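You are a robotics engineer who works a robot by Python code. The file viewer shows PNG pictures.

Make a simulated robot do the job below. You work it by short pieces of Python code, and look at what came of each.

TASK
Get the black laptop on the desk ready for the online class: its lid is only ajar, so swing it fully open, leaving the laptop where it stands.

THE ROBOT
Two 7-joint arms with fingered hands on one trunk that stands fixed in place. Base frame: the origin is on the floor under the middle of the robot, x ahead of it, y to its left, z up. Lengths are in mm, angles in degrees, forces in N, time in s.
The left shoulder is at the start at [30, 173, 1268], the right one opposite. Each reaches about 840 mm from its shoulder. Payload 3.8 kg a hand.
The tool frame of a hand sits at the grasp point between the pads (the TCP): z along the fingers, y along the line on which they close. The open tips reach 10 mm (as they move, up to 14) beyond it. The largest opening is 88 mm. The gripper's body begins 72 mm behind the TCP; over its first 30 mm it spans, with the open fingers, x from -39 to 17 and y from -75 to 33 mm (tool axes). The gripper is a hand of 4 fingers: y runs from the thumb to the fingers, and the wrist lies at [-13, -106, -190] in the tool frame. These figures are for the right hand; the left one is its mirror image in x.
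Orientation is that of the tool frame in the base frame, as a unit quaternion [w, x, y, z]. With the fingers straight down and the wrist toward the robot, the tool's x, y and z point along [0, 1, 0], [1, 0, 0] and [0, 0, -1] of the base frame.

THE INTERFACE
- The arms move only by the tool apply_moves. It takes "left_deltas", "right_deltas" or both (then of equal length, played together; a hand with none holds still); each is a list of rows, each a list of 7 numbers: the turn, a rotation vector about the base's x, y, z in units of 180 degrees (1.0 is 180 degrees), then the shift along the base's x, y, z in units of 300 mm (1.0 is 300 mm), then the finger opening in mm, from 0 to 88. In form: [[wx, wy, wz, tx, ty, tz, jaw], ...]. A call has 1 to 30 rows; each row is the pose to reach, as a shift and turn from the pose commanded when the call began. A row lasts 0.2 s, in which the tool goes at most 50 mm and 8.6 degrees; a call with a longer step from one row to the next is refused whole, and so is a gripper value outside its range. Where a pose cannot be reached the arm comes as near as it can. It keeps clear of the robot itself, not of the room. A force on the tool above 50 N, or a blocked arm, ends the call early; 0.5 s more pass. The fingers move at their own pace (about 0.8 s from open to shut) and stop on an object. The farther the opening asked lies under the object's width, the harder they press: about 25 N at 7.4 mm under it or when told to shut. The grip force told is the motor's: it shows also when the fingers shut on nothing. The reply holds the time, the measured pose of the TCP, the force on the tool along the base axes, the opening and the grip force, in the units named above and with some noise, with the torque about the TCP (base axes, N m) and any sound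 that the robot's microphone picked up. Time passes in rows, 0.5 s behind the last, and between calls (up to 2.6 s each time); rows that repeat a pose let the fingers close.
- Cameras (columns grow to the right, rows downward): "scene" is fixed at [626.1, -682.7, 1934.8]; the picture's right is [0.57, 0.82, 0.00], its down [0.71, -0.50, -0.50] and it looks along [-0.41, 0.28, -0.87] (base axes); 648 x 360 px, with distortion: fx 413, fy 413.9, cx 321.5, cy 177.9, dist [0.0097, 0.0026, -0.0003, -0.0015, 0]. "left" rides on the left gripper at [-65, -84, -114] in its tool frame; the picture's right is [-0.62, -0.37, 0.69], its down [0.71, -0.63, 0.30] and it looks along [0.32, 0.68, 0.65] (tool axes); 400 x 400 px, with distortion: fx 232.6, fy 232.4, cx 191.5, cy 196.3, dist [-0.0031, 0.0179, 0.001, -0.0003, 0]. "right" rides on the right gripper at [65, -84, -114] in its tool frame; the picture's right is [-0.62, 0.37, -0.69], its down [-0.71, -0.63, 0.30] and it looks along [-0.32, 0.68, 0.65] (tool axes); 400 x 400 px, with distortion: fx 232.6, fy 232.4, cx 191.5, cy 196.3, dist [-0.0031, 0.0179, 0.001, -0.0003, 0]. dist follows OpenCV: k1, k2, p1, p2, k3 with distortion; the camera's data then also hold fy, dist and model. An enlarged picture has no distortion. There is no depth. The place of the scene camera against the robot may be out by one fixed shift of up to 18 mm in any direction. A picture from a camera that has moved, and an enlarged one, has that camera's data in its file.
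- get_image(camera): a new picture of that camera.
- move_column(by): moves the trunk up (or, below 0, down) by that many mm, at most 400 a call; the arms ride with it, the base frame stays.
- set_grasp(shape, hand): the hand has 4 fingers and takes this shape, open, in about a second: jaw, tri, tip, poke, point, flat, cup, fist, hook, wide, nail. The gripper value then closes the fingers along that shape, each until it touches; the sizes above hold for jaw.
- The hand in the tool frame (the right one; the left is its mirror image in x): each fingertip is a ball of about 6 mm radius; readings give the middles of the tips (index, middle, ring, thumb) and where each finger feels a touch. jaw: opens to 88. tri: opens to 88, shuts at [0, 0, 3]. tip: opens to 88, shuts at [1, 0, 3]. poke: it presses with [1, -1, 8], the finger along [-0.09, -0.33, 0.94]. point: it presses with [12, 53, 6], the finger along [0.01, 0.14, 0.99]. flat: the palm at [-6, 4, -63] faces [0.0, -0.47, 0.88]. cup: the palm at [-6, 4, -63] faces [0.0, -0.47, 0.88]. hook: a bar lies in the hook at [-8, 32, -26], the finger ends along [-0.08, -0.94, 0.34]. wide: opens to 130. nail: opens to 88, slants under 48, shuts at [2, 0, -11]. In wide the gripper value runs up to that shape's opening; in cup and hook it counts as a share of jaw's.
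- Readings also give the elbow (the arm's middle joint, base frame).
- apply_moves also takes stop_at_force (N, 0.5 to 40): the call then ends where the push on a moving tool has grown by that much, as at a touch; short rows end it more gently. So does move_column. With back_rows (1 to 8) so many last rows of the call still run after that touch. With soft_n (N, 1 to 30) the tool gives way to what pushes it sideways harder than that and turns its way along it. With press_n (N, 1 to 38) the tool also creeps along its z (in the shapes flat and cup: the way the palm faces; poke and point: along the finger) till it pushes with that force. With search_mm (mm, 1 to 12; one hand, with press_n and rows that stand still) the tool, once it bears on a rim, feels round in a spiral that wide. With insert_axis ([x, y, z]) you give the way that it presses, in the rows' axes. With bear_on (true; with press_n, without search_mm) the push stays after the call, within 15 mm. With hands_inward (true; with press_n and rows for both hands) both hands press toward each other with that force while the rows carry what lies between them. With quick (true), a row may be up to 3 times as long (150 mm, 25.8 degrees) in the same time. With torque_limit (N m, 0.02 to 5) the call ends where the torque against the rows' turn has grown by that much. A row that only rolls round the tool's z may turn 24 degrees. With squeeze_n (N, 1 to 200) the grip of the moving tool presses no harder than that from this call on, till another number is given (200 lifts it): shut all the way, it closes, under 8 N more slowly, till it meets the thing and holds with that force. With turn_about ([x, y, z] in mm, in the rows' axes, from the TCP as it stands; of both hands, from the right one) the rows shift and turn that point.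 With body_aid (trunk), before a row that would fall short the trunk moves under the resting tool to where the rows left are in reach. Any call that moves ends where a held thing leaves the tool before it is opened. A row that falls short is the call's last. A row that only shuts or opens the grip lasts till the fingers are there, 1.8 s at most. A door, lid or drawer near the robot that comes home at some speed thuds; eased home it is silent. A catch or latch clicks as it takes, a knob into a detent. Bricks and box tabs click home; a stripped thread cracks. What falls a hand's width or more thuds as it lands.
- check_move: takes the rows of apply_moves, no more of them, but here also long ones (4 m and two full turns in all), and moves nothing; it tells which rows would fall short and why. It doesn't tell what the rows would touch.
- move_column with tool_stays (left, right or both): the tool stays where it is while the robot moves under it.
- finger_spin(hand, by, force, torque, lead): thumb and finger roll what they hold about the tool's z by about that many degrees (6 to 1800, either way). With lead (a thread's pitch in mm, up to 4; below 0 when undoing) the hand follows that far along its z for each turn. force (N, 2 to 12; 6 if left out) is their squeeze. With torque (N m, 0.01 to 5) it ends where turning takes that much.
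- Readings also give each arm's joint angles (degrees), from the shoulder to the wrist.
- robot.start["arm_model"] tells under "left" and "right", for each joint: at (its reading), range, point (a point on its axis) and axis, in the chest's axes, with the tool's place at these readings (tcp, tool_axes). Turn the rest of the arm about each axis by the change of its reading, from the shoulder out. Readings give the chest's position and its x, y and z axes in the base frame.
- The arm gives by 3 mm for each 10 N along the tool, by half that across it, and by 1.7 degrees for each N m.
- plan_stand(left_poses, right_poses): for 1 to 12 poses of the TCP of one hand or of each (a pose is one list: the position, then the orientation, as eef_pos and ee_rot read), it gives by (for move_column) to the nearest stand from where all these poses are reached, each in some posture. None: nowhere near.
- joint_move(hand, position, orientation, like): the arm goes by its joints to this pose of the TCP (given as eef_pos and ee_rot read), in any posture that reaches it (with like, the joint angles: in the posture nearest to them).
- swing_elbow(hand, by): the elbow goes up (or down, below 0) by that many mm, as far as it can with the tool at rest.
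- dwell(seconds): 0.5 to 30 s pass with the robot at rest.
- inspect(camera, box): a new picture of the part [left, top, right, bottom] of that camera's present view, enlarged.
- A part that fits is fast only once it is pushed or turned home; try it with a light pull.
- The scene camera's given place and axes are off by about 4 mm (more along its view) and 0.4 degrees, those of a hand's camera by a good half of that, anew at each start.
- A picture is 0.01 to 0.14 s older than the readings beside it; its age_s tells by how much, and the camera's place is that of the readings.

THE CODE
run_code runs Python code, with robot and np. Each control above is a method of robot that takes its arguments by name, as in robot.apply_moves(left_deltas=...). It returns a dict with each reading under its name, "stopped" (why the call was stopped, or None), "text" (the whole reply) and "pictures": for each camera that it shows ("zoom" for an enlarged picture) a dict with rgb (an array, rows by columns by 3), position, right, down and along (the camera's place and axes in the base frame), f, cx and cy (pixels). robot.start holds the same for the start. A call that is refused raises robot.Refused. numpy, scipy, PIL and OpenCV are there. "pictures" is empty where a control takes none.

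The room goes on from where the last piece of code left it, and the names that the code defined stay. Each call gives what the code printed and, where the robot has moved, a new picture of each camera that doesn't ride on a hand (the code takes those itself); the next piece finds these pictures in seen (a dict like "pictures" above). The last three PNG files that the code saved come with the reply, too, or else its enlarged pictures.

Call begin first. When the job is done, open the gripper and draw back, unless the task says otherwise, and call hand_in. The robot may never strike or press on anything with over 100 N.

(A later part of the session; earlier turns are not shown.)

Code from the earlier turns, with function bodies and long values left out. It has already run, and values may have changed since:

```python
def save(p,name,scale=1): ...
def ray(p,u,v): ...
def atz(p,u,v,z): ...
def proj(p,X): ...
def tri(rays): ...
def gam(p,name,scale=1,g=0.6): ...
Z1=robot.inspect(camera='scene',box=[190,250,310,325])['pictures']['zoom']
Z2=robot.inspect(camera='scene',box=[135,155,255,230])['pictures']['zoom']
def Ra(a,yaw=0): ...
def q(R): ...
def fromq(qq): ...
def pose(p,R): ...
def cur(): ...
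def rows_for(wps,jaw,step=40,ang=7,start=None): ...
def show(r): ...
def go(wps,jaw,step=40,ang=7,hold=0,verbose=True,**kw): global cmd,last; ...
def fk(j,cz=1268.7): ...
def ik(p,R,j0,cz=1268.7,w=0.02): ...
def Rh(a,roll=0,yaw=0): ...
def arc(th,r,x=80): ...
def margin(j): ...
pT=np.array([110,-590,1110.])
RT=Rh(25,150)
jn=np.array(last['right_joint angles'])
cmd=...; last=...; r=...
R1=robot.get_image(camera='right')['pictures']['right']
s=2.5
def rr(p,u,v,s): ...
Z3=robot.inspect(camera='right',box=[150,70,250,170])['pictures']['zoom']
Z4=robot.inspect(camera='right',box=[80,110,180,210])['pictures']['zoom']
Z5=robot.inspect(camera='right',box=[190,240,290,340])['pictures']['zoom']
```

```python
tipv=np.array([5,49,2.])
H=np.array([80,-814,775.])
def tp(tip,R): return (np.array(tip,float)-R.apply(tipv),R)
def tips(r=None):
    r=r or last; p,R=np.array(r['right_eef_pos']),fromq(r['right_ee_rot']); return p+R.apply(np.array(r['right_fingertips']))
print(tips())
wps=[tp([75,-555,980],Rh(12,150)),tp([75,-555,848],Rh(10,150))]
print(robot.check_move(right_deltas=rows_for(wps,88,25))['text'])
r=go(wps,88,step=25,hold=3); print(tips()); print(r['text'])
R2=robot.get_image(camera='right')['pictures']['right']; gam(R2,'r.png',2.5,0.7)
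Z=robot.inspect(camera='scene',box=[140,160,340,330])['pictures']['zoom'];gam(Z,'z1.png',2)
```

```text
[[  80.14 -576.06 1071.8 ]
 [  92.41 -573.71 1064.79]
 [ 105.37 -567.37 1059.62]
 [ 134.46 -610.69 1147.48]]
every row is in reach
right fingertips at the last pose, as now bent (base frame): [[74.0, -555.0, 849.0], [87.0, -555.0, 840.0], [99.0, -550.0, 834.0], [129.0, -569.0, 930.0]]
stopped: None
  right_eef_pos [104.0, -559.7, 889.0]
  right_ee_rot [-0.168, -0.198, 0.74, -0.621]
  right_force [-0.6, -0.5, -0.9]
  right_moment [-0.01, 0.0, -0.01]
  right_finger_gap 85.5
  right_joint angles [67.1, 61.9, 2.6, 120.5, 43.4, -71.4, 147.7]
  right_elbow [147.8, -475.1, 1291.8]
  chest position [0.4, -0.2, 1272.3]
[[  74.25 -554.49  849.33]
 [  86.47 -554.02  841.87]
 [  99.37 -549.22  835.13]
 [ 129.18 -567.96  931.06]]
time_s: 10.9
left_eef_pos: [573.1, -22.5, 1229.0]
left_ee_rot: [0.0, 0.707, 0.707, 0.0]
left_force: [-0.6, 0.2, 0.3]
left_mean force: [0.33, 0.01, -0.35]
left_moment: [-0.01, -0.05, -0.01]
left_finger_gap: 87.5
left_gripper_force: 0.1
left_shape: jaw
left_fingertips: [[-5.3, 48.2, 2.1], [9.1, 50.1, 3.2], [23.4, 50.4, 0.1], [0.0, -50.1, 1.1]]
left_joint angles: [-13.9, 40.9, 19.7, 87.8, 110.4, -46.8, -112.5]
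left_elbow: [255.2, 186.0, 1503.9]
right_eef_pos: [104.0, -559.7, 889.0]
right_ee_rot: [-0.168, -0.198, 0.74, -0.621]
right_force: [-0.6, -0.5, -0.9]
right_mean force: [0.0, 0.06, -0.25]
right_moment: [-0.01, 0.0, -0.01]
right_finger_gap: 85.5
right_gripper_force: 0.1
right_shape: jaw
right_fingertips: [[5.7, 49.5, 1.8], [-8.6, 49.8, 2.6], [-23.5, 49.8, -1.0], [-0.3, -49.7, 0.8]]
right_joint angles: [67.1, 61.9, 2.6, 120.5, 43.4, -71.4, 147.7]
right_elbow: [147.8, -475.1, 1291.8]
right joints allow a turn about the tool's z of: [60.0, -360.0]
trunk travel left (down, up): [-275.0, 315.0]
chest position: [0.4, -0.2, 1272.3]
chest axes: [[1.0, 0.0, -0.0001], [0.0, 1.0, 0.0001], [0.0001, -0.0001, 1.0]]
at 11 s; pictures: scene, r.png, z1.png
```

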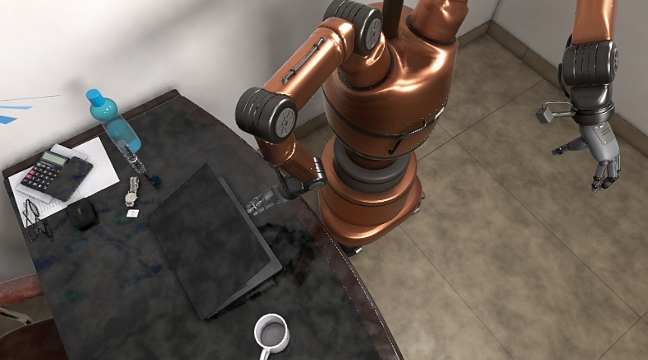

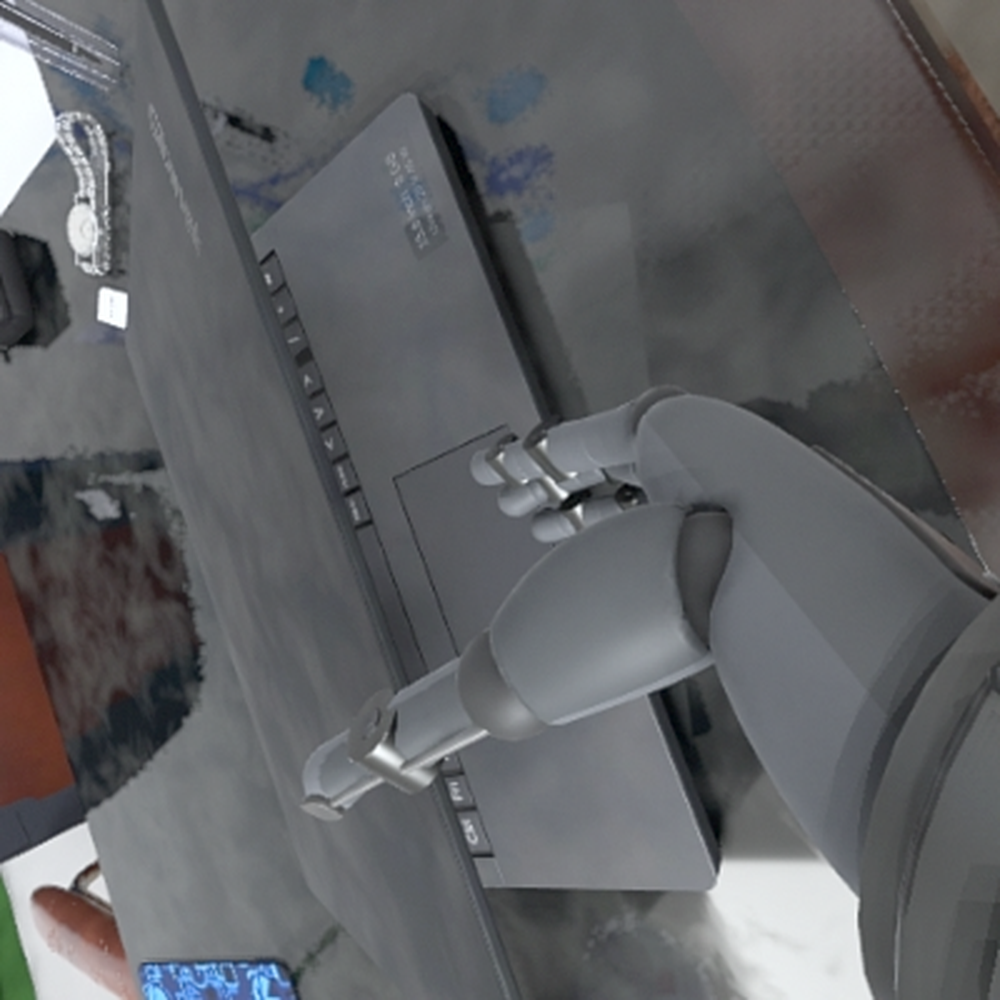

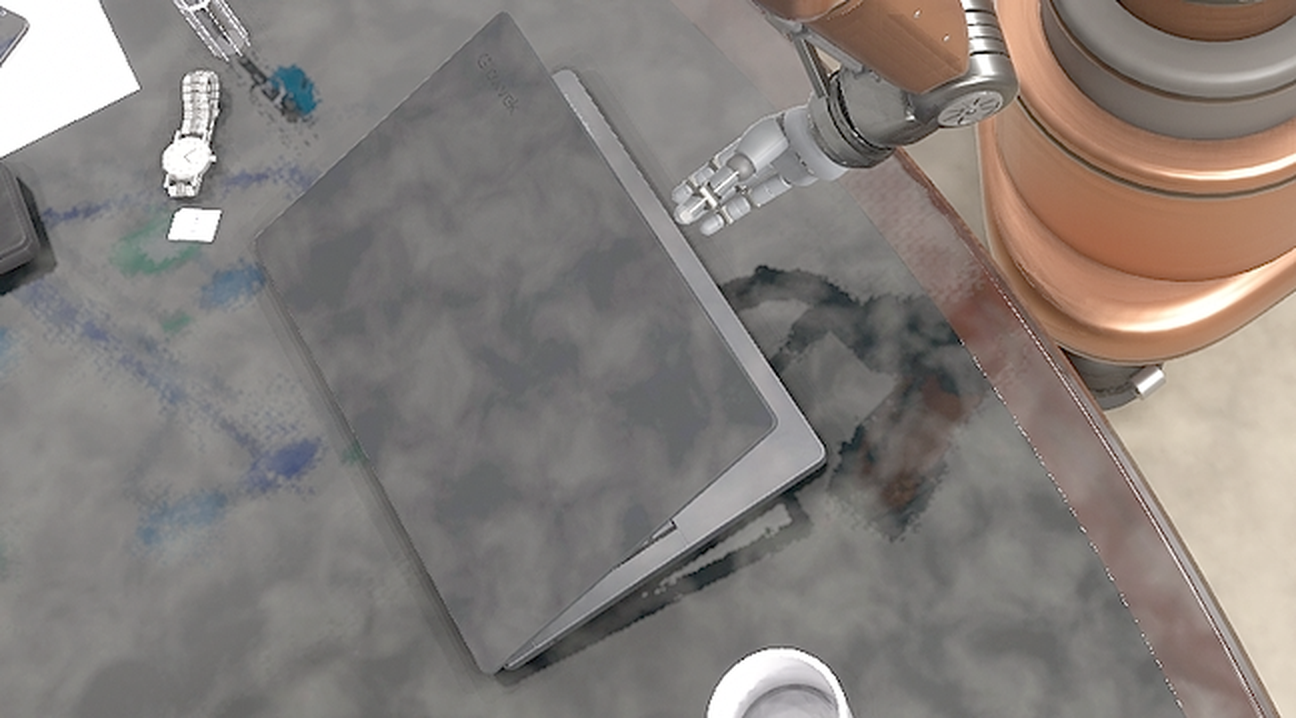

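```python
print('baseA',tri([rr(R2,412,93,s),rr(R1,513,250,s)]))
print('baseB',tri([rr(R2,714,888,s),rr(Z1,953,168,2)]))
print('sd',tri([rr(R2,113,308,s),rr(R1,233,346,s)]))
for uv in [(170,0),(290,345),(380,610),(522,995)]:
    o,d=rr(R2,*uv,s); print('edge at z 879',o+d*(879-o[2])/d[2])
def brief(r):
    T=tips(r)[0]; v=T-H
    print('stop',r['stopped'],'| tip',T.round(1),'th %.1f r %.1f'%(np.degrees(np.arctan2(v[2],v[1])),np.hypot(v[1],v[2])),'F',r['right_force'],'Fm',r.get('right_mean force'),{k:v for k,v in r.items() if 'touch' in k or 'sound' in k},'idx',r['right_fingertips'][0],'cz',r['chest position'][2])
r=go([tp(arc(18,230,75),Rh(10,150))],88,step=8,hold=3,verbose=False,stop_at_force=4); brief(r)
if r['stopped'] is None:
    r=go([tp(arc(t,230,75),Rh(10,150)) for t in np.arange(19,31,1.)],88,hold=3,verbose=False,stop_at_force=10); brief(r); print(r['text'])
R3=robot.get_image(camera='right')['pictures']['right']; gam(R3,'r.png',2.5,0.7)
Z=robot.inspect(camera='scene',box=[140,160,340,330])['pictures']['zoom'];gam(Z,'z1.png',2)
```

```text
baseA (array([-107.74, -565.98,  774.77]), [0.3133097904429351, 0.3133097904429977])
baseB (array([ 262.28, -566.87,  777.54]), [0.3260292641888143, 0.32602926418863926])
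sd (array([-156.94, -852.62,  762.58]), [0.3568016515535137, 0.3568016515535488])
edge at z 879 [-103.66 -588.2   879.  ]
edge at z 879 [  15.44 -590.78  879.  ]
edge at z 879 [ 102.88 -592.86  879.  ]
edge at z 879 [ 220.21 -590.98  879.  ]
stop None | tip [  73.2 -595.8  845.3] th 17.9 r 229.3 F [-0.1, 0.4, -0.7] Fm [0.38, -0.09, -0.16] {} idx [5.7, 49.5, 1.8] cz 1272.3
stop None | tip [  74.1 -614.3  887. ] th 29.3 r 229.0 F [-0.5, 1.2, -4.6] Fm [-0.16, 2.25, -4.6] {'right_touch': [[7.0, 46.8, 3.7], None, None, None]} idx [4.6, 50.7, 2.1] cz 1272.3
time_s: 16.5
left_eef_pos: [573.3, -22.8, 1229.0]
left_ee_rot: [0.0, 0.707, 0.707, 0.0]
left_force: [0.7, -0.5, -0.8]
left_mean force: [-0.13, 0.0, -0.26]
left_moment: [0.02, 0.0, 0.0]
left_finger_gap: 87.5
left_gripper_force: 0.1
left_shape: jaw
left_fingertips: [[-5.3, 48.2, 2.1], [9.1, 50.1, 3.2], [23.4, 50.4, 0.1], [0.0, -50.1, 1.1]]
left_joint angles: [-13.9, 40.9, 19.7, 87.8, 110.4, -46.8, -112.5]
left_elbow: [255.2, 186.0, 1503.9]
right_eef_pos: [103.5, -619.6, 928.3]
right_ee_rot: [-0.168, -0.197, 0.74, -0.62]
right_force: [-0.5, 1.2, -4.6]
right_mean force: [-0.16, 2.25, -4.6]
right_moment: [-0.01, -0.08, -0.05]
right_finger_gap: 81.0
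right_gripper_force: 0.1
right_shape: jaw
right_fingertips: [[4.6, 50.7, 2.1], [-8.6, 49.8, 2.6], [-23.5, 49.8, -1.0], [-0.3, -49.7, 0.8]]
right_touch: [[7.0, 46.8, 3.7], -, -, -]
right_joint angles: [68.7, 52.5, 1.3, 117.8, 44.7, -61.6, 139.8]
right_elbow: [130.7, -473.6, 1342.3]
right joints allow a turn about the tool's z of: [60.0, -360.0]
trunk travel left (down, up): [-280.0, 310.0]
chest position: [0.6, -0.4, 1272.3]
chest axes: [[1.0, 0.0, -0.0003], [0.0, 1.0, 0.0004], [0.0003, -0.0004, 1.0]]
at 17 s; pictures: scene, r.png, z1.png
```

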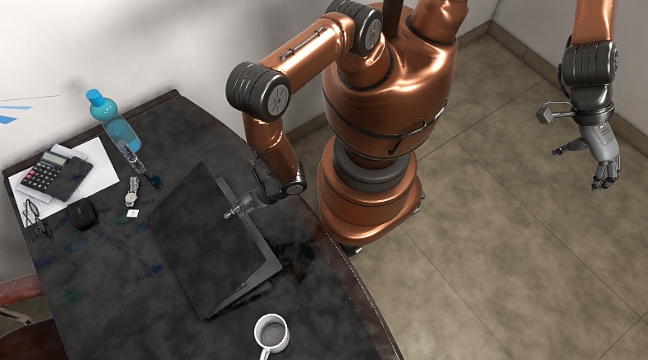

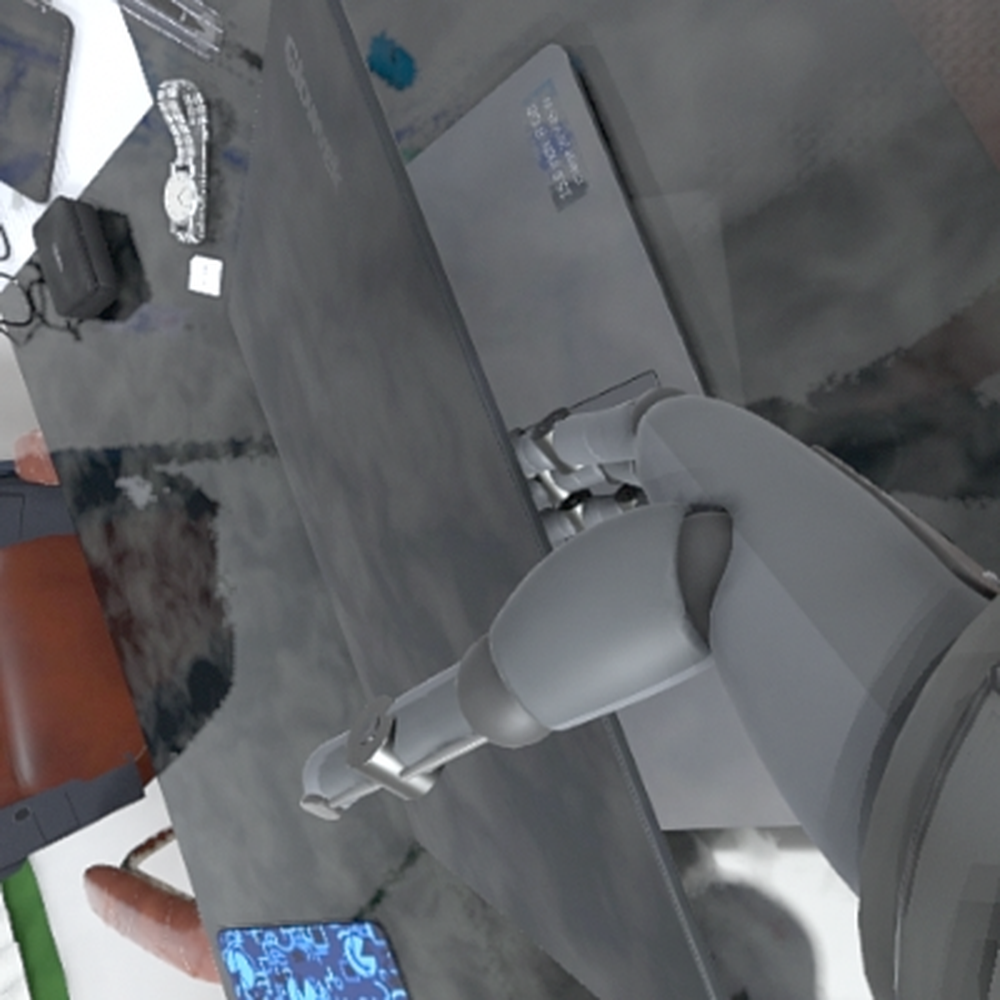

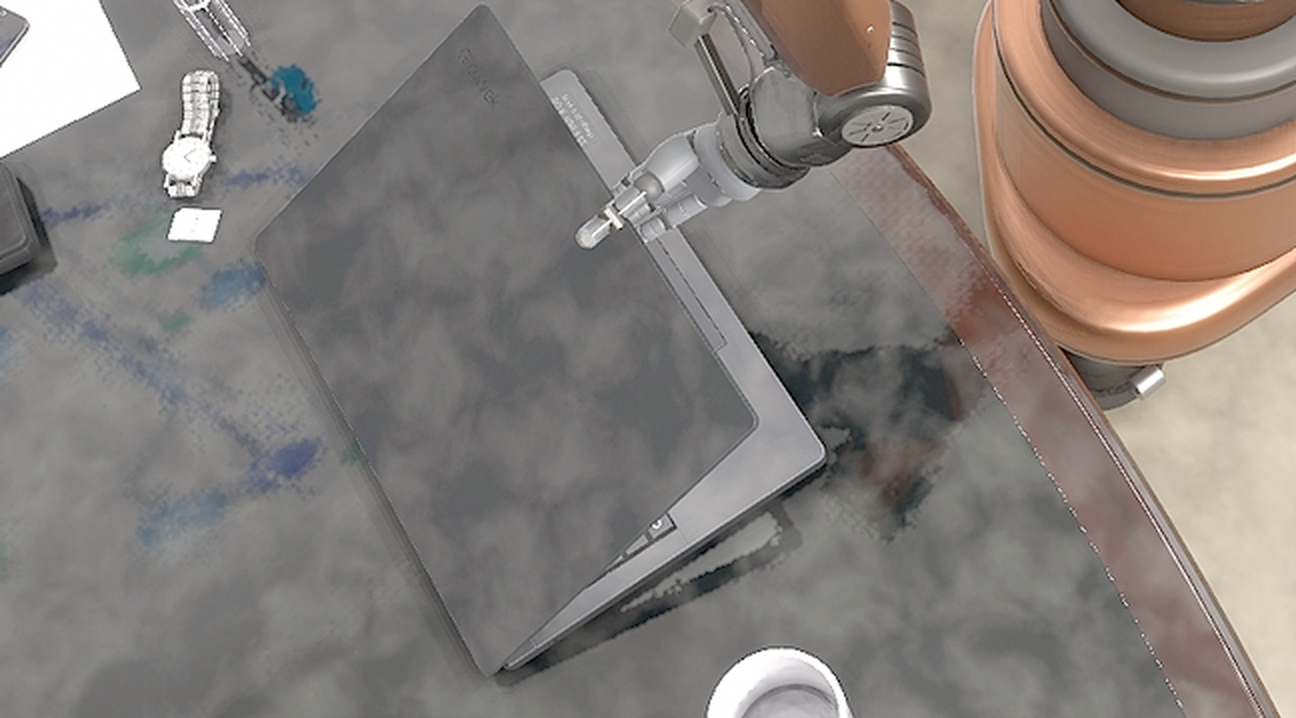

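```python
def pitch(t): return float(np.interp(t,[30,70,100,130,150],[10,0,0,-5,-10]))
def sweep(t0,t1,dt=1.2,rad=230,f=7,x=75):
    n=int(np.ceil(abs(t1-t0)/dt)); ts=np.linspace(t0,t1,n+1)[1:]
    r=go([tp(arc(t,rad,x),Rh(pitch(t),150)) for t in ts],88,hold=3,verbose=False,stop_at_force=f); brief(r); return r
def look(box=[90,130,340,340]):
    global RR_,ZZ
    RR_=robot.get_image(camera='right')['pictures']['right']; gam(RR_,'r.png',2.5,0.7)
    ZZ=robot.inspect(camera='scene',box=box)['pictures']['zoom'];gam(ZZ,'z1.png',2)
r=sweep(30,45,f=5)
if r['stopped'] is None: r=sweep(45,60,f=5)
look([140,160,340,330])
```

```text
stop None | tip [  76.9 -653.4  941.1] th 46.0 r 231.1 F [-0.7, 2.0, -3.1] Fm [-0.97, 2.57, -4.29] {'right_touch': [[5.9, 42.1, 6.0], None, None, None]} idx [6.0, 44.4, 4.4] cz 1272.3
stop None | tip [  77.9 -701.4  978.8] th 61.1 r 232.9 F [0.0, 1.8, -3.2] Fm [-0.19, 3.3, -3.79] {'right_touch': [[5.8, 40.5, 6.8], None, None, None]} idx [5.1, 41.9, 4.7] cz 1272.3
at 24 s; pictures: scene, r.png, z1.png
```

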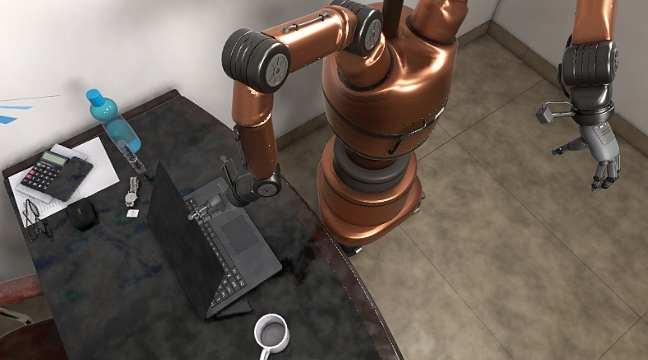

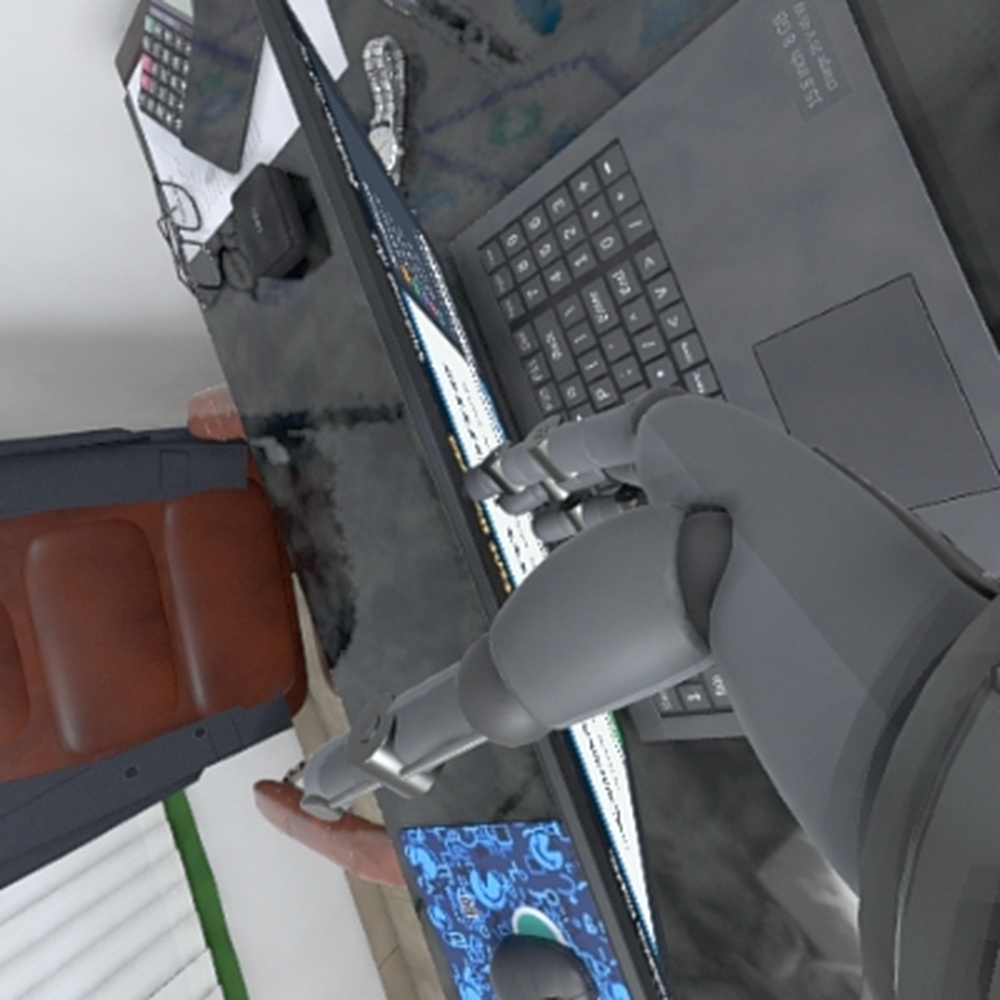

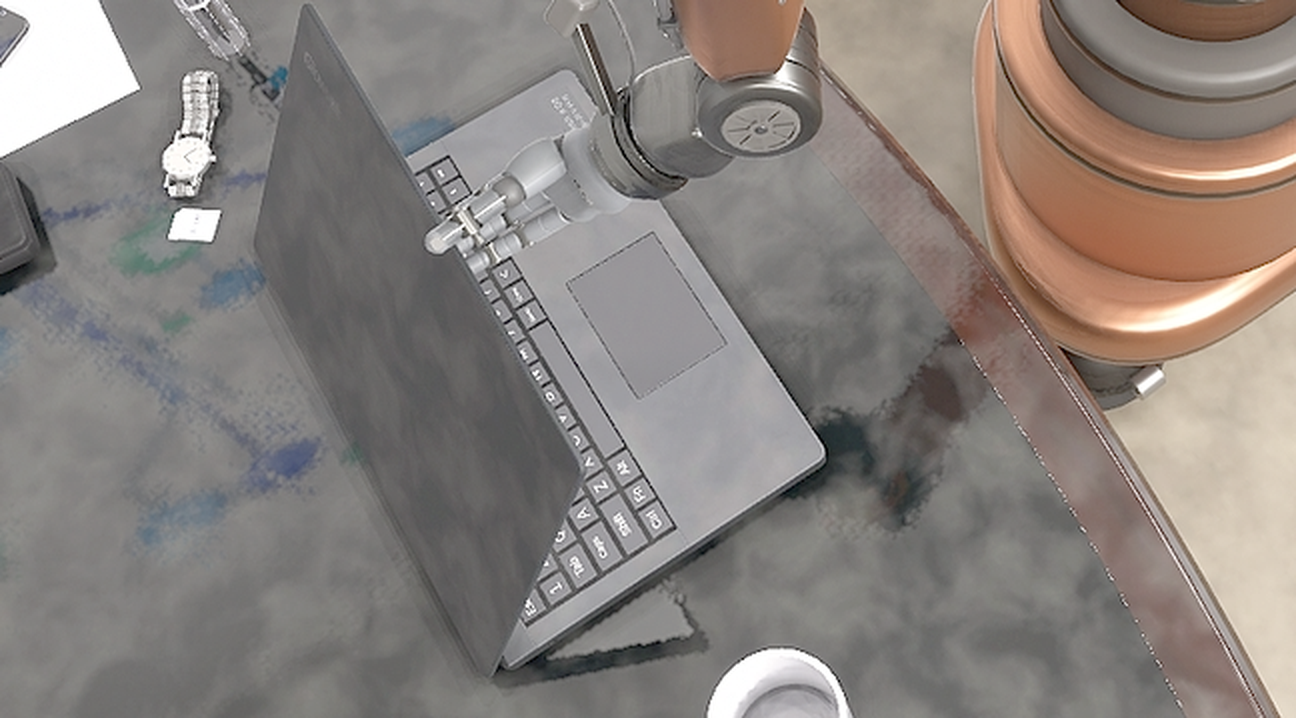

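```python
r=sweep(60,75,f=5)
if r['stopped'] is None: r=sweep(75,90,f=4)
print(r['right_joint angles'],r['right_finger_gap'],r['right_fingertips'])
look([100,140,340,335])
```

```text
stop None | tip [  78.3 -756.1 1003.9] th 75.8 r 236.1 F [0.4, 4.0, -1.0] Fm [0.45, 2.77, -2.33] {'right_touch': [[5.8, 42.7, 8.3], None, None, None]} idx [5.1, 41.9, 4.7] cz 1272.3
stop None | tip [  74.3 -813.2 1005.4] th 89.8 r 230.4 F [0.5, 1.6, 0.1] Fm [1.03, 2.7, -0.06] {'right_touch': [None, [-9.4, 52.9, 11.1], None, None]} idx [4.8, 49.9, 1.6] cz 1272.3
[71.1, 44.6, -3.7, 89.6, 54.7, -41.5, 116.3] 86.6 [[4.8, 49.9, 1.6], [-8.9, 50.5, 3.8], [-23.5, 49.8, -1.0], [-0.3, -49.7, 0.8]]
at 31 s; pictures: scene, r.png, z1.png
```

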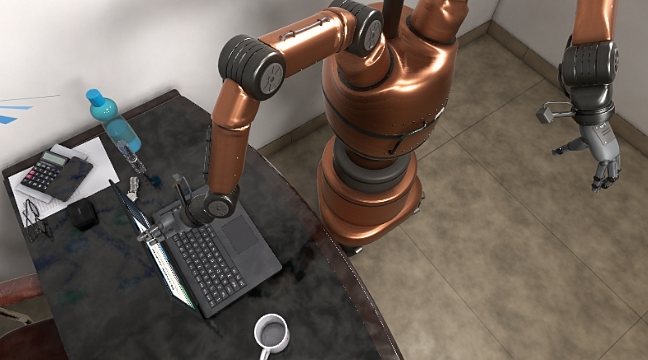

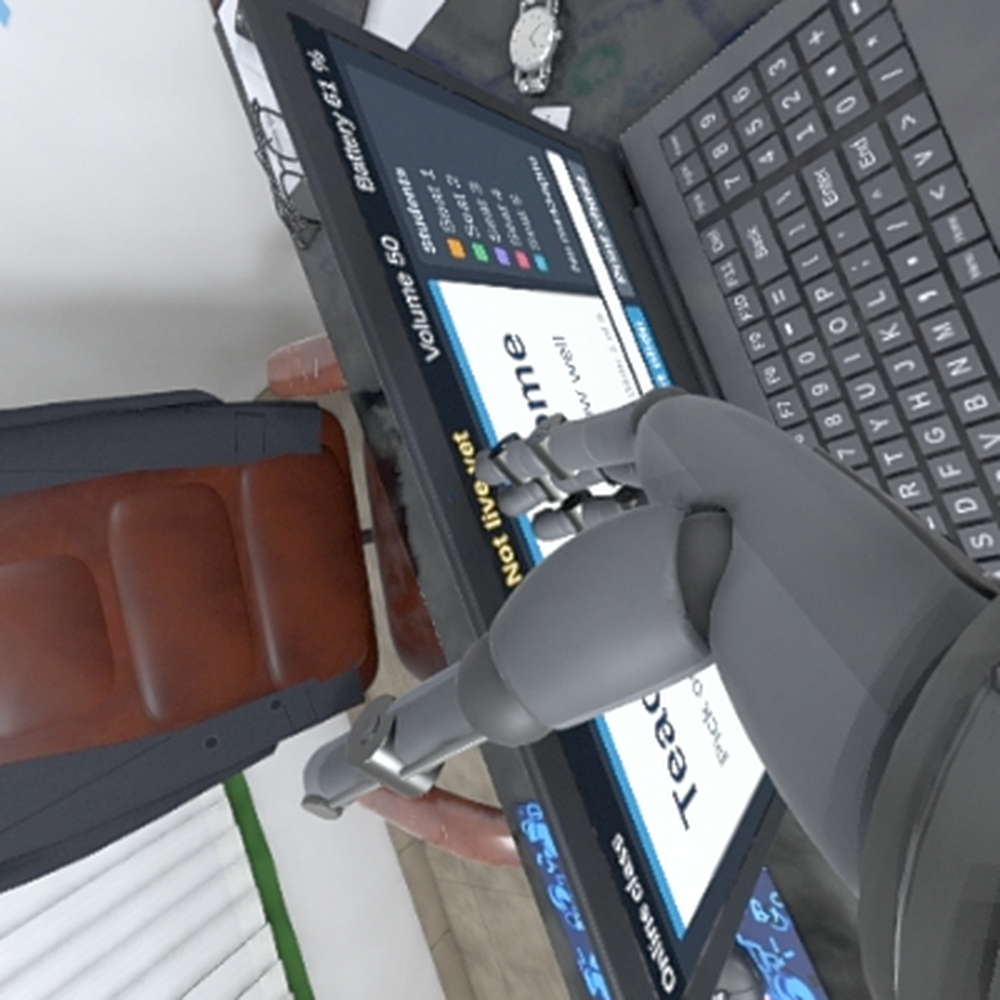

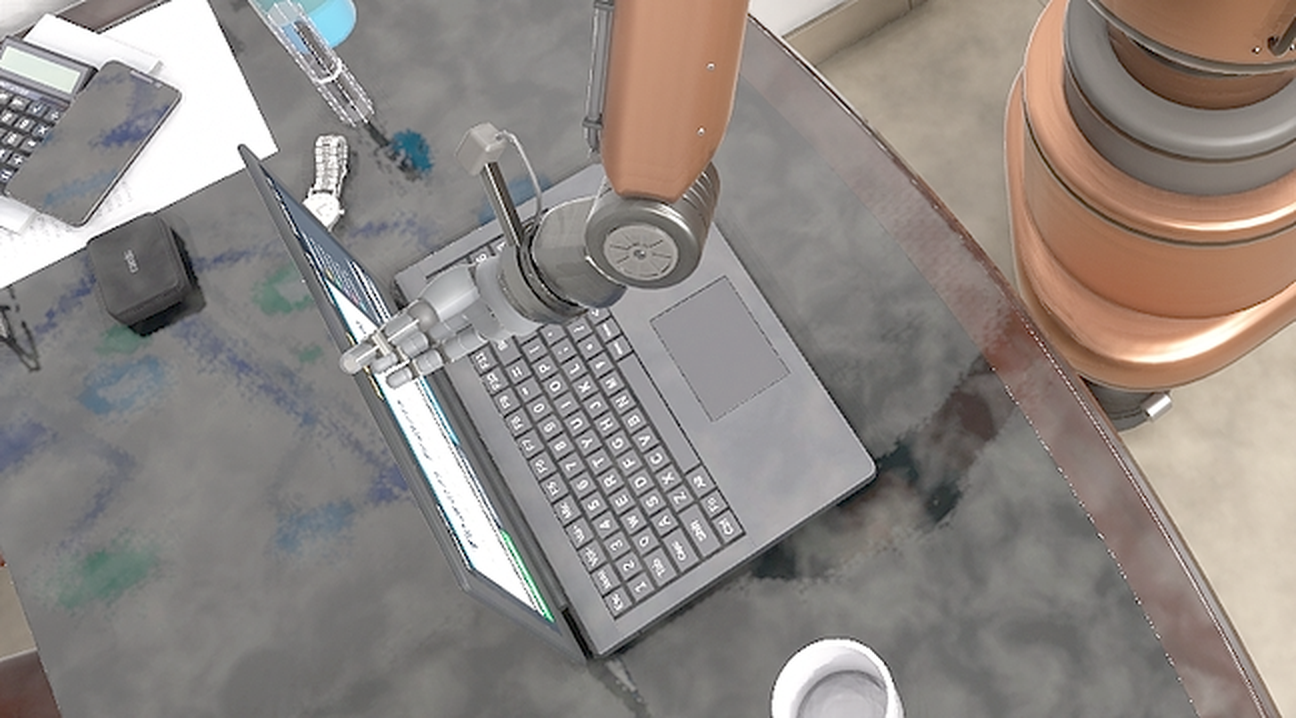

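```python
def atx(o,d,x): return o+d*(x-o[0])/d[0]
print('A',atx(*rr(ZZ,242,146,2),-105),'B',atx(*rr(ZZ,468,588,2),262),'baseB',atz(ZZ,876/2,470/2,776))
r=go([tp(arc(86,232,75),Rh(0,150)),tp(arc(86,241,75),Rh(0,150))],88,step=6,hold=3,verbose=False); brief(r)
print(robot.plan_stand(right_poses=[pose(*tp(arc(t,241,75),Rh(pitch(t),150))) for t in (90,110,130,135)])['text'])
r=robot.move_column(by=-200,tool_stays='right'); last=r; show(r); brief(r); print(r['left_eef_pos'])
```

```text
A [-105.   -825.56 1019.52] B [ 262.   -825.75 1022.14] baseB [ 262.98 -565.66  776.  ]
stop None | tip [  75.4 -797.2 1013.6] th 86.0 r 239.2 F [-0.3, -0.2, -0.6] Fm [0.07, 0.24, 0.2] {} idx [4.8, 49.9, 1.6] cz 1272.3
by: None
stopped: None
  right_eef_pos [105.5, -795.0, 1055.4]
  right_ee_rot [-0.184, -0.183, 0.685, -0.681]
  right_force [0.2, 0.4, 0.1]
  right_moment [-0.01, -0.02, 0.0]
  right_finger_gap 86.6
  right_joint angles [67.5, 15.5, -3.0, 98.4, 80.1, -36.9, 84.1]
  right_elbow [73.6, -381.6, 1316.2]
  chest position [-0.0, -0.3, 1072.3]
stop None | tip [  76.3 -796.3 1014.6] th 85.8 r 240.3 F [0.2, 0.4, 0.1] Fm None {} idx [4.8, 49.9, 1.6] cz 1072.3
[574.1, -23.3, 1030.8]
at 36 s; pictures: scene
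```

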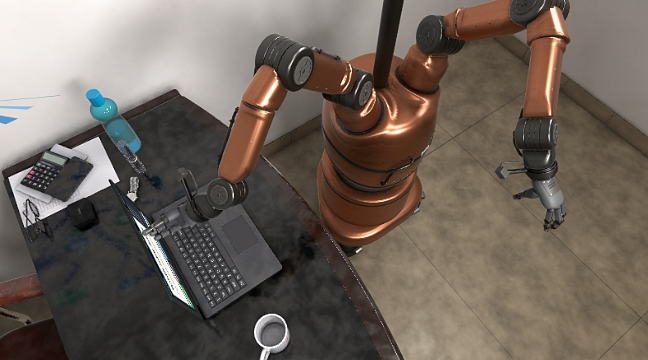

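```python
def pitch(t): return float(np.interp(t,[90,105,130,145],[0,-3,-14,-22]))
j=np.array(last['right_joint angles'])
for t in (90,100,110,120,130,135,140,145,150):
    p_,R_=tp(arc(t,238,75),Rh(pitch(t),150)); j,e=ik(p_,R_,j,1072); print(t,round(e,1),j.round(0),fk(j,1072)[2][3].round(0),fk(j,1072)[2][5].round(0))
r=sweep(86,100,rad=238,f=6)
if r['stopped'] is None: r=sweep(100,108,dt=0.8,rad=238,f=2.5)
look([100,140,340,335])
```

```text
90 0.0 [ 68.  18.  -3.  95.  81. -36.  82.] [  77. -392. 1308.] [ 168. -622. 1138.]
100 0.0 [ 70.  24.  -4.  84.  83. -34.  80.] [  85. -416. 1282.] [ 168. -659. 1128.]
110 0.0 [ 71.  32.  -4.  74.  81. -33.  80.] [  92. -440. 1248.] [ 168. -693. 1106.]
120 0.0 [ 72.  40.  -5.  63.  78. -32.  84.] [  99. -463. 1204.] [ 168. -723. 1073.]
130 0.0 [ 74.  51.  -6.  49.  76. -31.  86.] [ 103. -481. 1147.] [ 168. -751. 1032.]
135 0.0 [ 75.  58.  -6.  40.  76. -31.  86.] [ 104. -488. 1110.] [ 168. -763. 1008.]
140 0.0 [ 76.  68.  -3.  23.  80. -31.  79.] [ 102. -490. 1053.] [ 168. -774.  983.]
145 10.4 [ 77.  75.  -4.  13.  81. -29.  78.] [  98. -486. 1013.] [ 161. -774.  959.]
150 23.0 [ 78.  76.  -4.  13.  79. -27.  80.] [  94. -485. 1007.] [ 154. -773.  946.]
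stop None | tip [  75.9 -854.2 1007.4] th 99.8 r 235.8 F [0.0, 2.5, -0.1] Fm [-0.68, 2.31, -0.04] {'right_touch': [None, [-13.6, 50.8, 10.8], None, None]} idx [4.8, 49.9, 1.6] cz 1072.3
stop None | tip [  74.6 -885.1 1000.1] th 107.5 r 236.0 F [0.4, 0.7, 0.3] Fm [0.21, 1.14, 0.54] {'right_touch': [None, [-13.1, 52.9, 8.6], None, None]} idx [4.8, 49.9, 1.6] cz 1072.3
at 42 s; pictures: scene, r.png, z1.png
```

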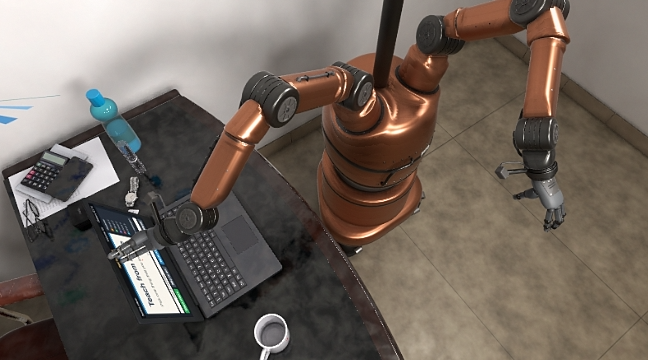

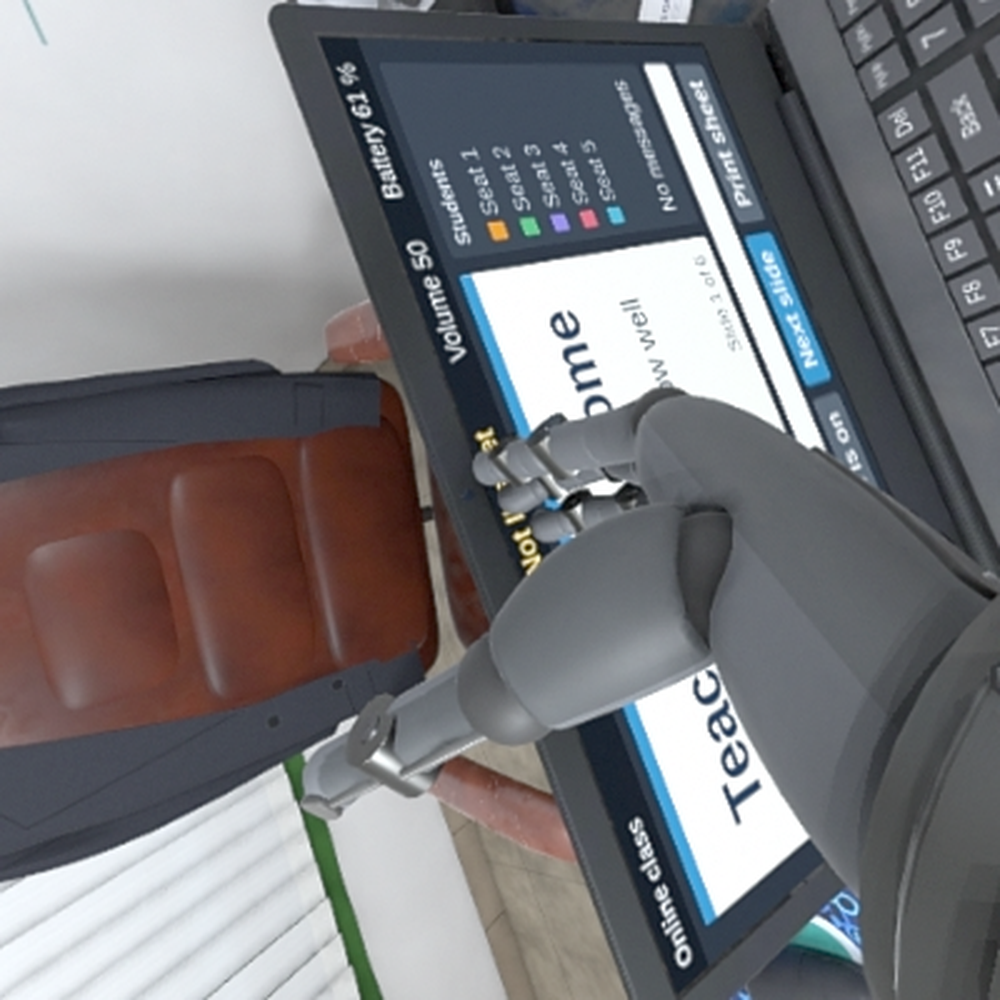

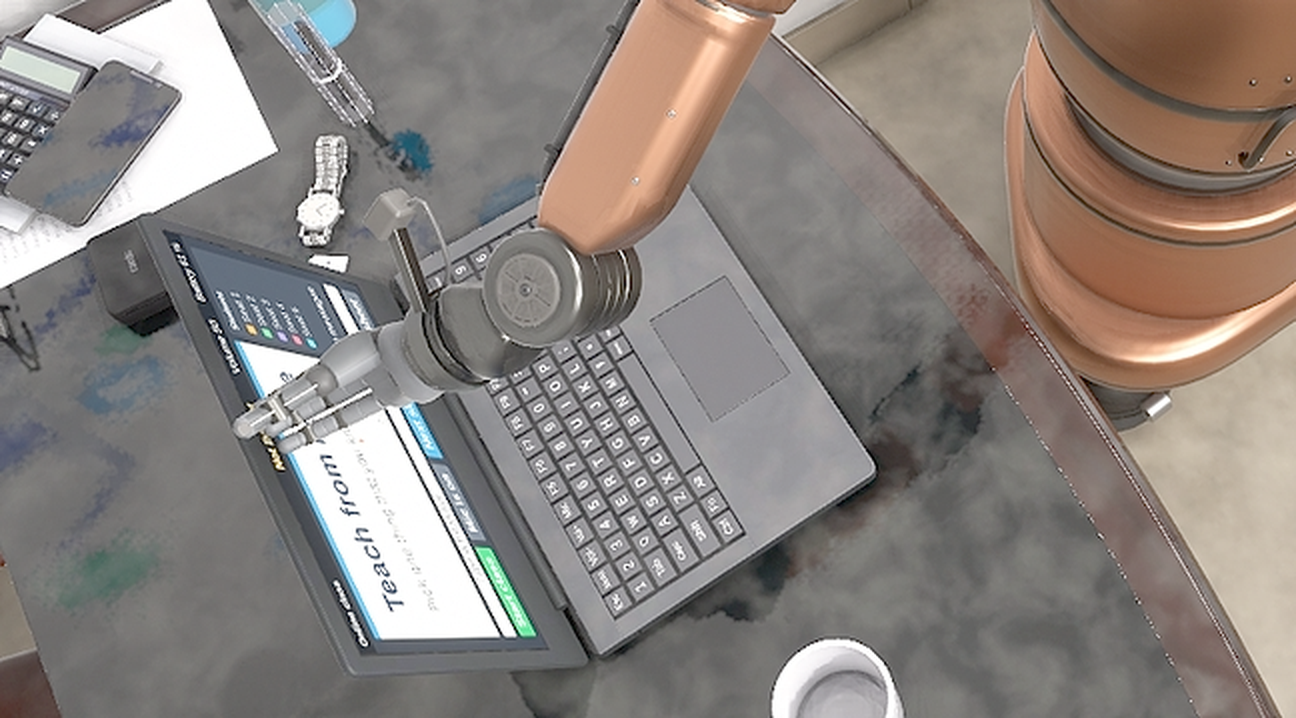

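```python
t=108
while t<136:
    r=sweep(t,t+3,dt=0.5,rad=min(243,238+(t-105)*0.6),f=2.5); t+=3
    if r['stopped'] or np.linalg.norm(r.get('right_mean force',r['right_force']))>3.2: break
print(r['text'])
look([70,150,330,350])
```

```text
stop None | tip [  75.3 -898.5  998. ] th 110.8 r 238.5 F [0.8, 2.1, 0.2] Fm [-0.15, 2.0, 0.65] {'right_touch': [None, None, [-27.1, 54.9, 5.8], None]} idx [4.8, 49.9, 1.6] cz 1072.3
stop None | tip [  75.  -911.4  994.3] th 113.9 r 240.0 F [-0.3, 1.7, 0.4] Fm [-0.21, 1.64, 0.73] {'right_touch': [None, None, [-26.8, 54.6, 6.5], None]} idx [4.8, 49.9, 1.6] cz 1072.3
stop None | tip [  74.2 -922.9  990.9] th 116.8 r 241.8 F [-0.1, 1.3, 0.1] Fm [-0.87, 1.38, 0.55] {'right_touch': [None, None, [-26.0, 55.3, 5.0], None]} idx [4.8, 49.9, 1.6] cz 1072.3
stop None | tip [  74.7 -933.5  984.7] th 119.7 r 241.4 F [-0.3, 0.7, 0.3] Fm [0.28, 1.2, 0.46] {'right_touch': [None, None, [-25.9, 53.5, 6.6], None]} idx [4.8, 49.9, 1.6] cz 1072.3
stop None | tip [  75.  -944.8  977. ] th 122.9 r 240.7 F [1.0, 1.2, 0.0] Fm [0.35, 1.64, 0.03] {'right_touch': [None, None, [-25.6, 55.0, 6.6], None]} idx [4.8, 49.9, 1.6] cz 1072.3
stop None | tip [  74.2 -956.1  969.7] th 126.1 r 241.0 F [0.1, 1.0, 0.1] Fm [0.3, 0.97, 0.14] {'right_touch': [None, None, [-26.4, 54.2, 5.6], None]} idx [4.8, 49.9, 1.6] cz 1072.3
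stop None | tip [  76.5 -965.5  960.7] th 129.2 r 239.7 F [-0.1, 0.4, 1.7] Fm [-0.41, 1.0, 1.07] {'right_touch': [None, None, [-25.7, 54.3, 4.7], None]} idx [4.8, 49.9, 1.6] cz 1072.3
stop stopped in row 5 (right hand): the force on the tool changed by as much as was asked; the commanded pose now lies on the row's line, as far along as the tool got | tip [  75.1 -971.4  958.2] th 130.7 r 241.5 F [-0.3, 1.0, 1.0] Fm None {'right_touch': [None, None, [-27.0, 54.1, 5.9], None]} idx [4.8, 49.9, 1.6] cz 1072.3
time_s: 58.0
left_eef_pos: [574.0, -22.9, 1028.8]
left_ee_rot: [0.0, 0.707, 0.707, 0.0]
left_force: [-0.3, -0.3, 0.8]
left_moment: [-0.01, 0.0, -0.03]
left_finger_gap: 87.5
left_gripper_force: 0.1
left_shape: jaw
left_fingertips: [[-5.3, 48.2, 2.1], [9.1, 50.1, 3.2], [23.4, 50.4, 0.1], [0.0, -50.1, 1.1]]
left_joint angles: [-13.9, 40.9, 19.6, 87.8, 110.4, -46.7, -112.4]
left_elbow: [258.3, 183.7, 1306.7]
right_eef_pos: [104.2, -959.7, 997.4]
right_ee_rot: [0.203, 0.16, -0.593, 0.763]
right_force: [-0.3, 1.0, 1.0]
right_moment: [0.03, 0.02, -0.03]
right_finger_gap: 86.7
right_gripper_force: 0.1
right_shape: jaw
right_fingertips: [[4.8, 49.9, 1.6], [-9.5, 50.4, 3.2], [-23.2, 49.4, 0.1], [-0.3, -49.7, 0.8]]
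right_touch: [-, -, [-27.0, 54.1, 5.9], -]
right_joint angles: [73.6, 52.4, -6.7, 46.0, 78.8, -30.3, 84.0]
right_elbow: [104.9, -480.3, 1140.5]
right joints allow a turn about the tool's z of: [130.0, -30.0]
trunk travel left (down, up): [-80.0, 510.0]
chest position: [-0.0, -0.2, 1072.3]
chest axes: [[1.0, 0.0, -0.0002], [0.0, 1.0, 0.0], [0.0002, 0.0, 1.0]]
stopped in row 5 (right hand): the force on the tool changed by as much as was asked; the commanded pose now lies on the row's line, as far along as the tool got
at 58 s; pictures: scene, r.png, z1.png
```

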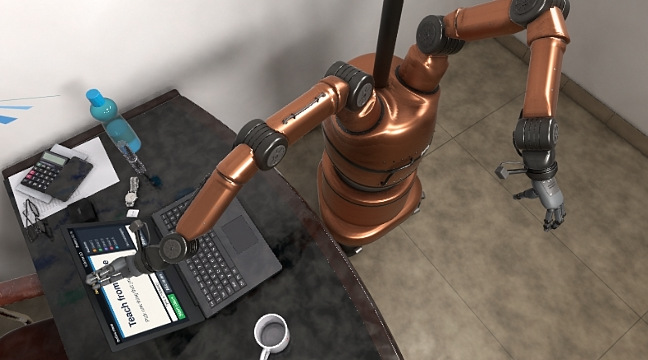

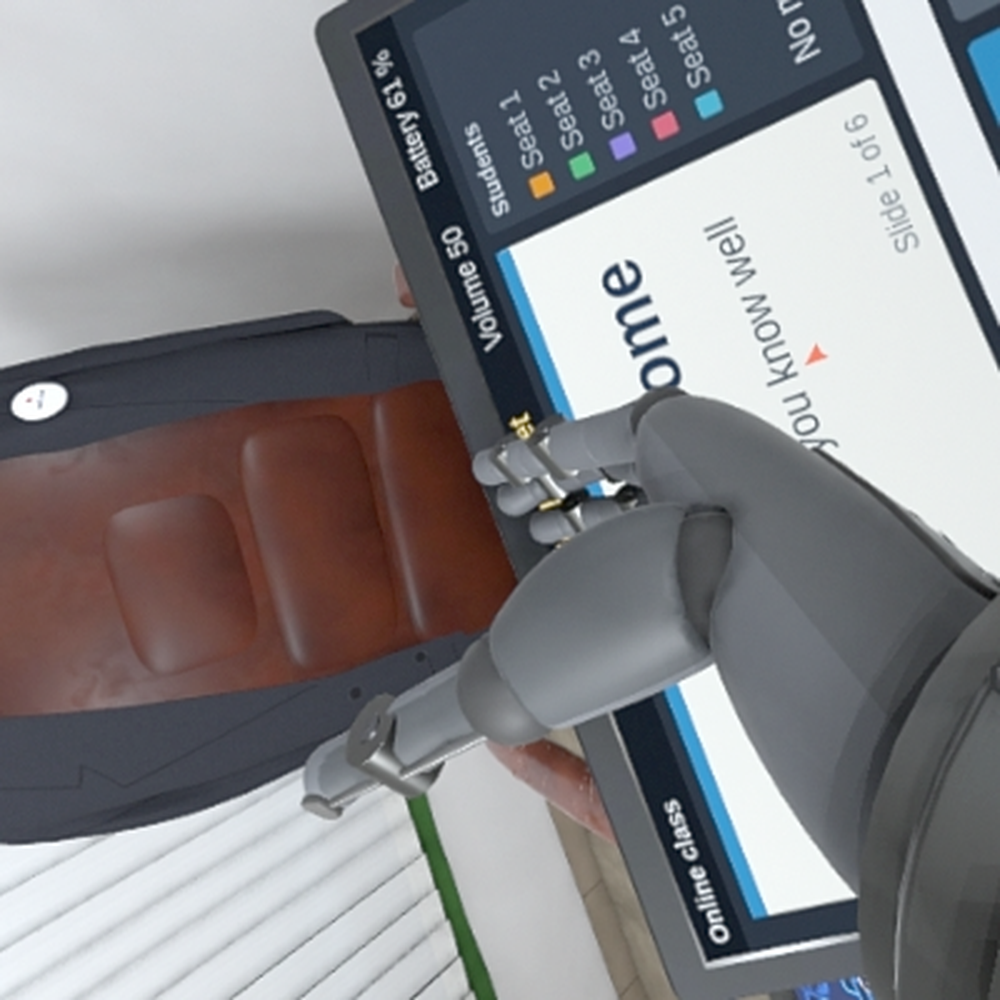

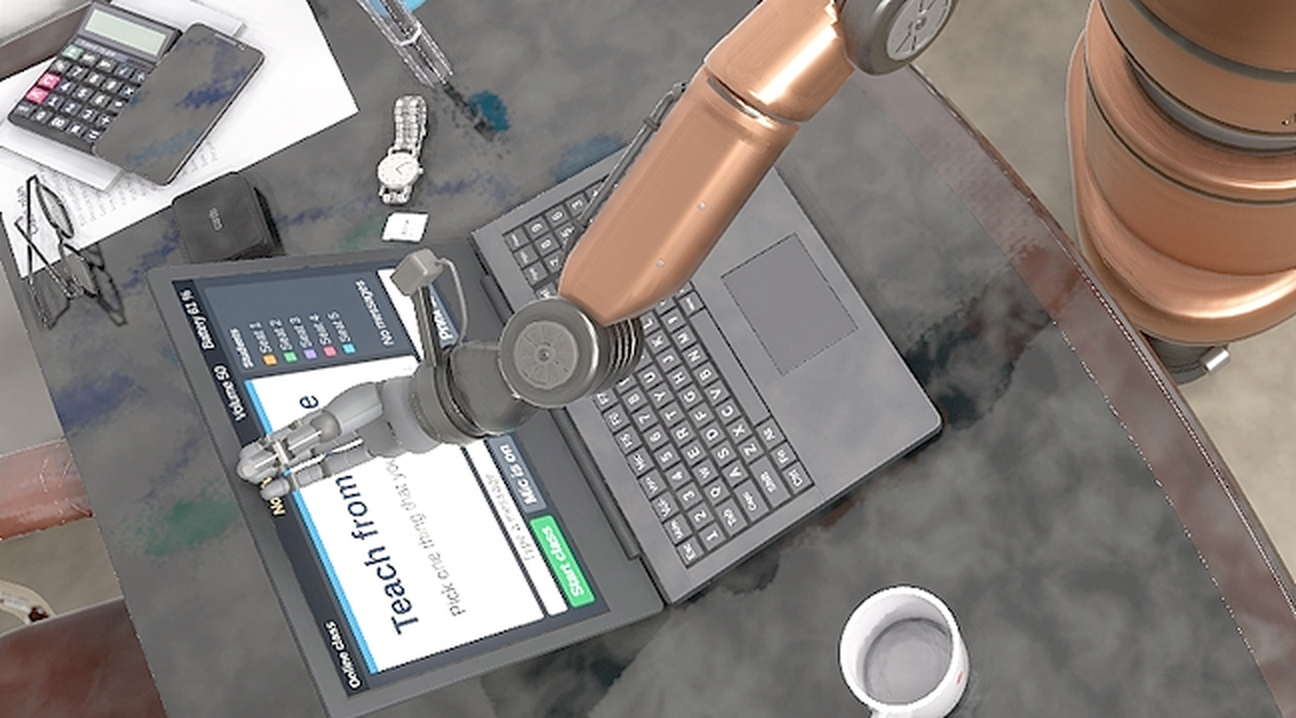

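```python
Zb=robot.inspect(camera='scene',box=[230,235,310,300])['pictures']['zoom']
nrm=lambda t: np.array([0,-np.sin(np.radians(t)),np.cos(np.radians(t))])
p0_,Rk=cmd[0].copy(),cmd[1]
for k in range(1,9):
    r=go([(p0_+nrm(133)*1.0*k,Rk)],88,hold=5,verbose=False); brief(r)
    fn=-np.array(r['right_mean force'])@nrm(134); print(k,'Fn %.2f'%fn)
    if fn>3.5: break
Zc=robot.inspect(camera='scene',box=[230,235,310,300])['pictures']['zoom']
gam(Zb,'a.png',1.5);gam(Zc,'b.png',1.5)
```

```text
stop None | tip [  75.3 -971.6  958.3] th 130.7 r 241.7 F [0.7, 1.7, 1.5] Fm [0.41, 2.51, 1.34] {'right_touch': [None, None, [-25.6, 54.5, 5.4], None]} idx [4.8, 49.9, 1.6] cz 1072.3
1 Fn 2.74
stop None | tip [  75.4 -971.7  958.5] th 130.7 r 242.0 F [0.0, 3.2, 3.0] Fm [0.25, 3.18, 2.28] {'right_touch': [None, None, [-25.8, 53.7, 5.7], None]} idx [4.8, 49.9, 1.6] cz 1072.3
2 Fn 3.87
at 61 s; pictures: scene, a.png, b.png
```

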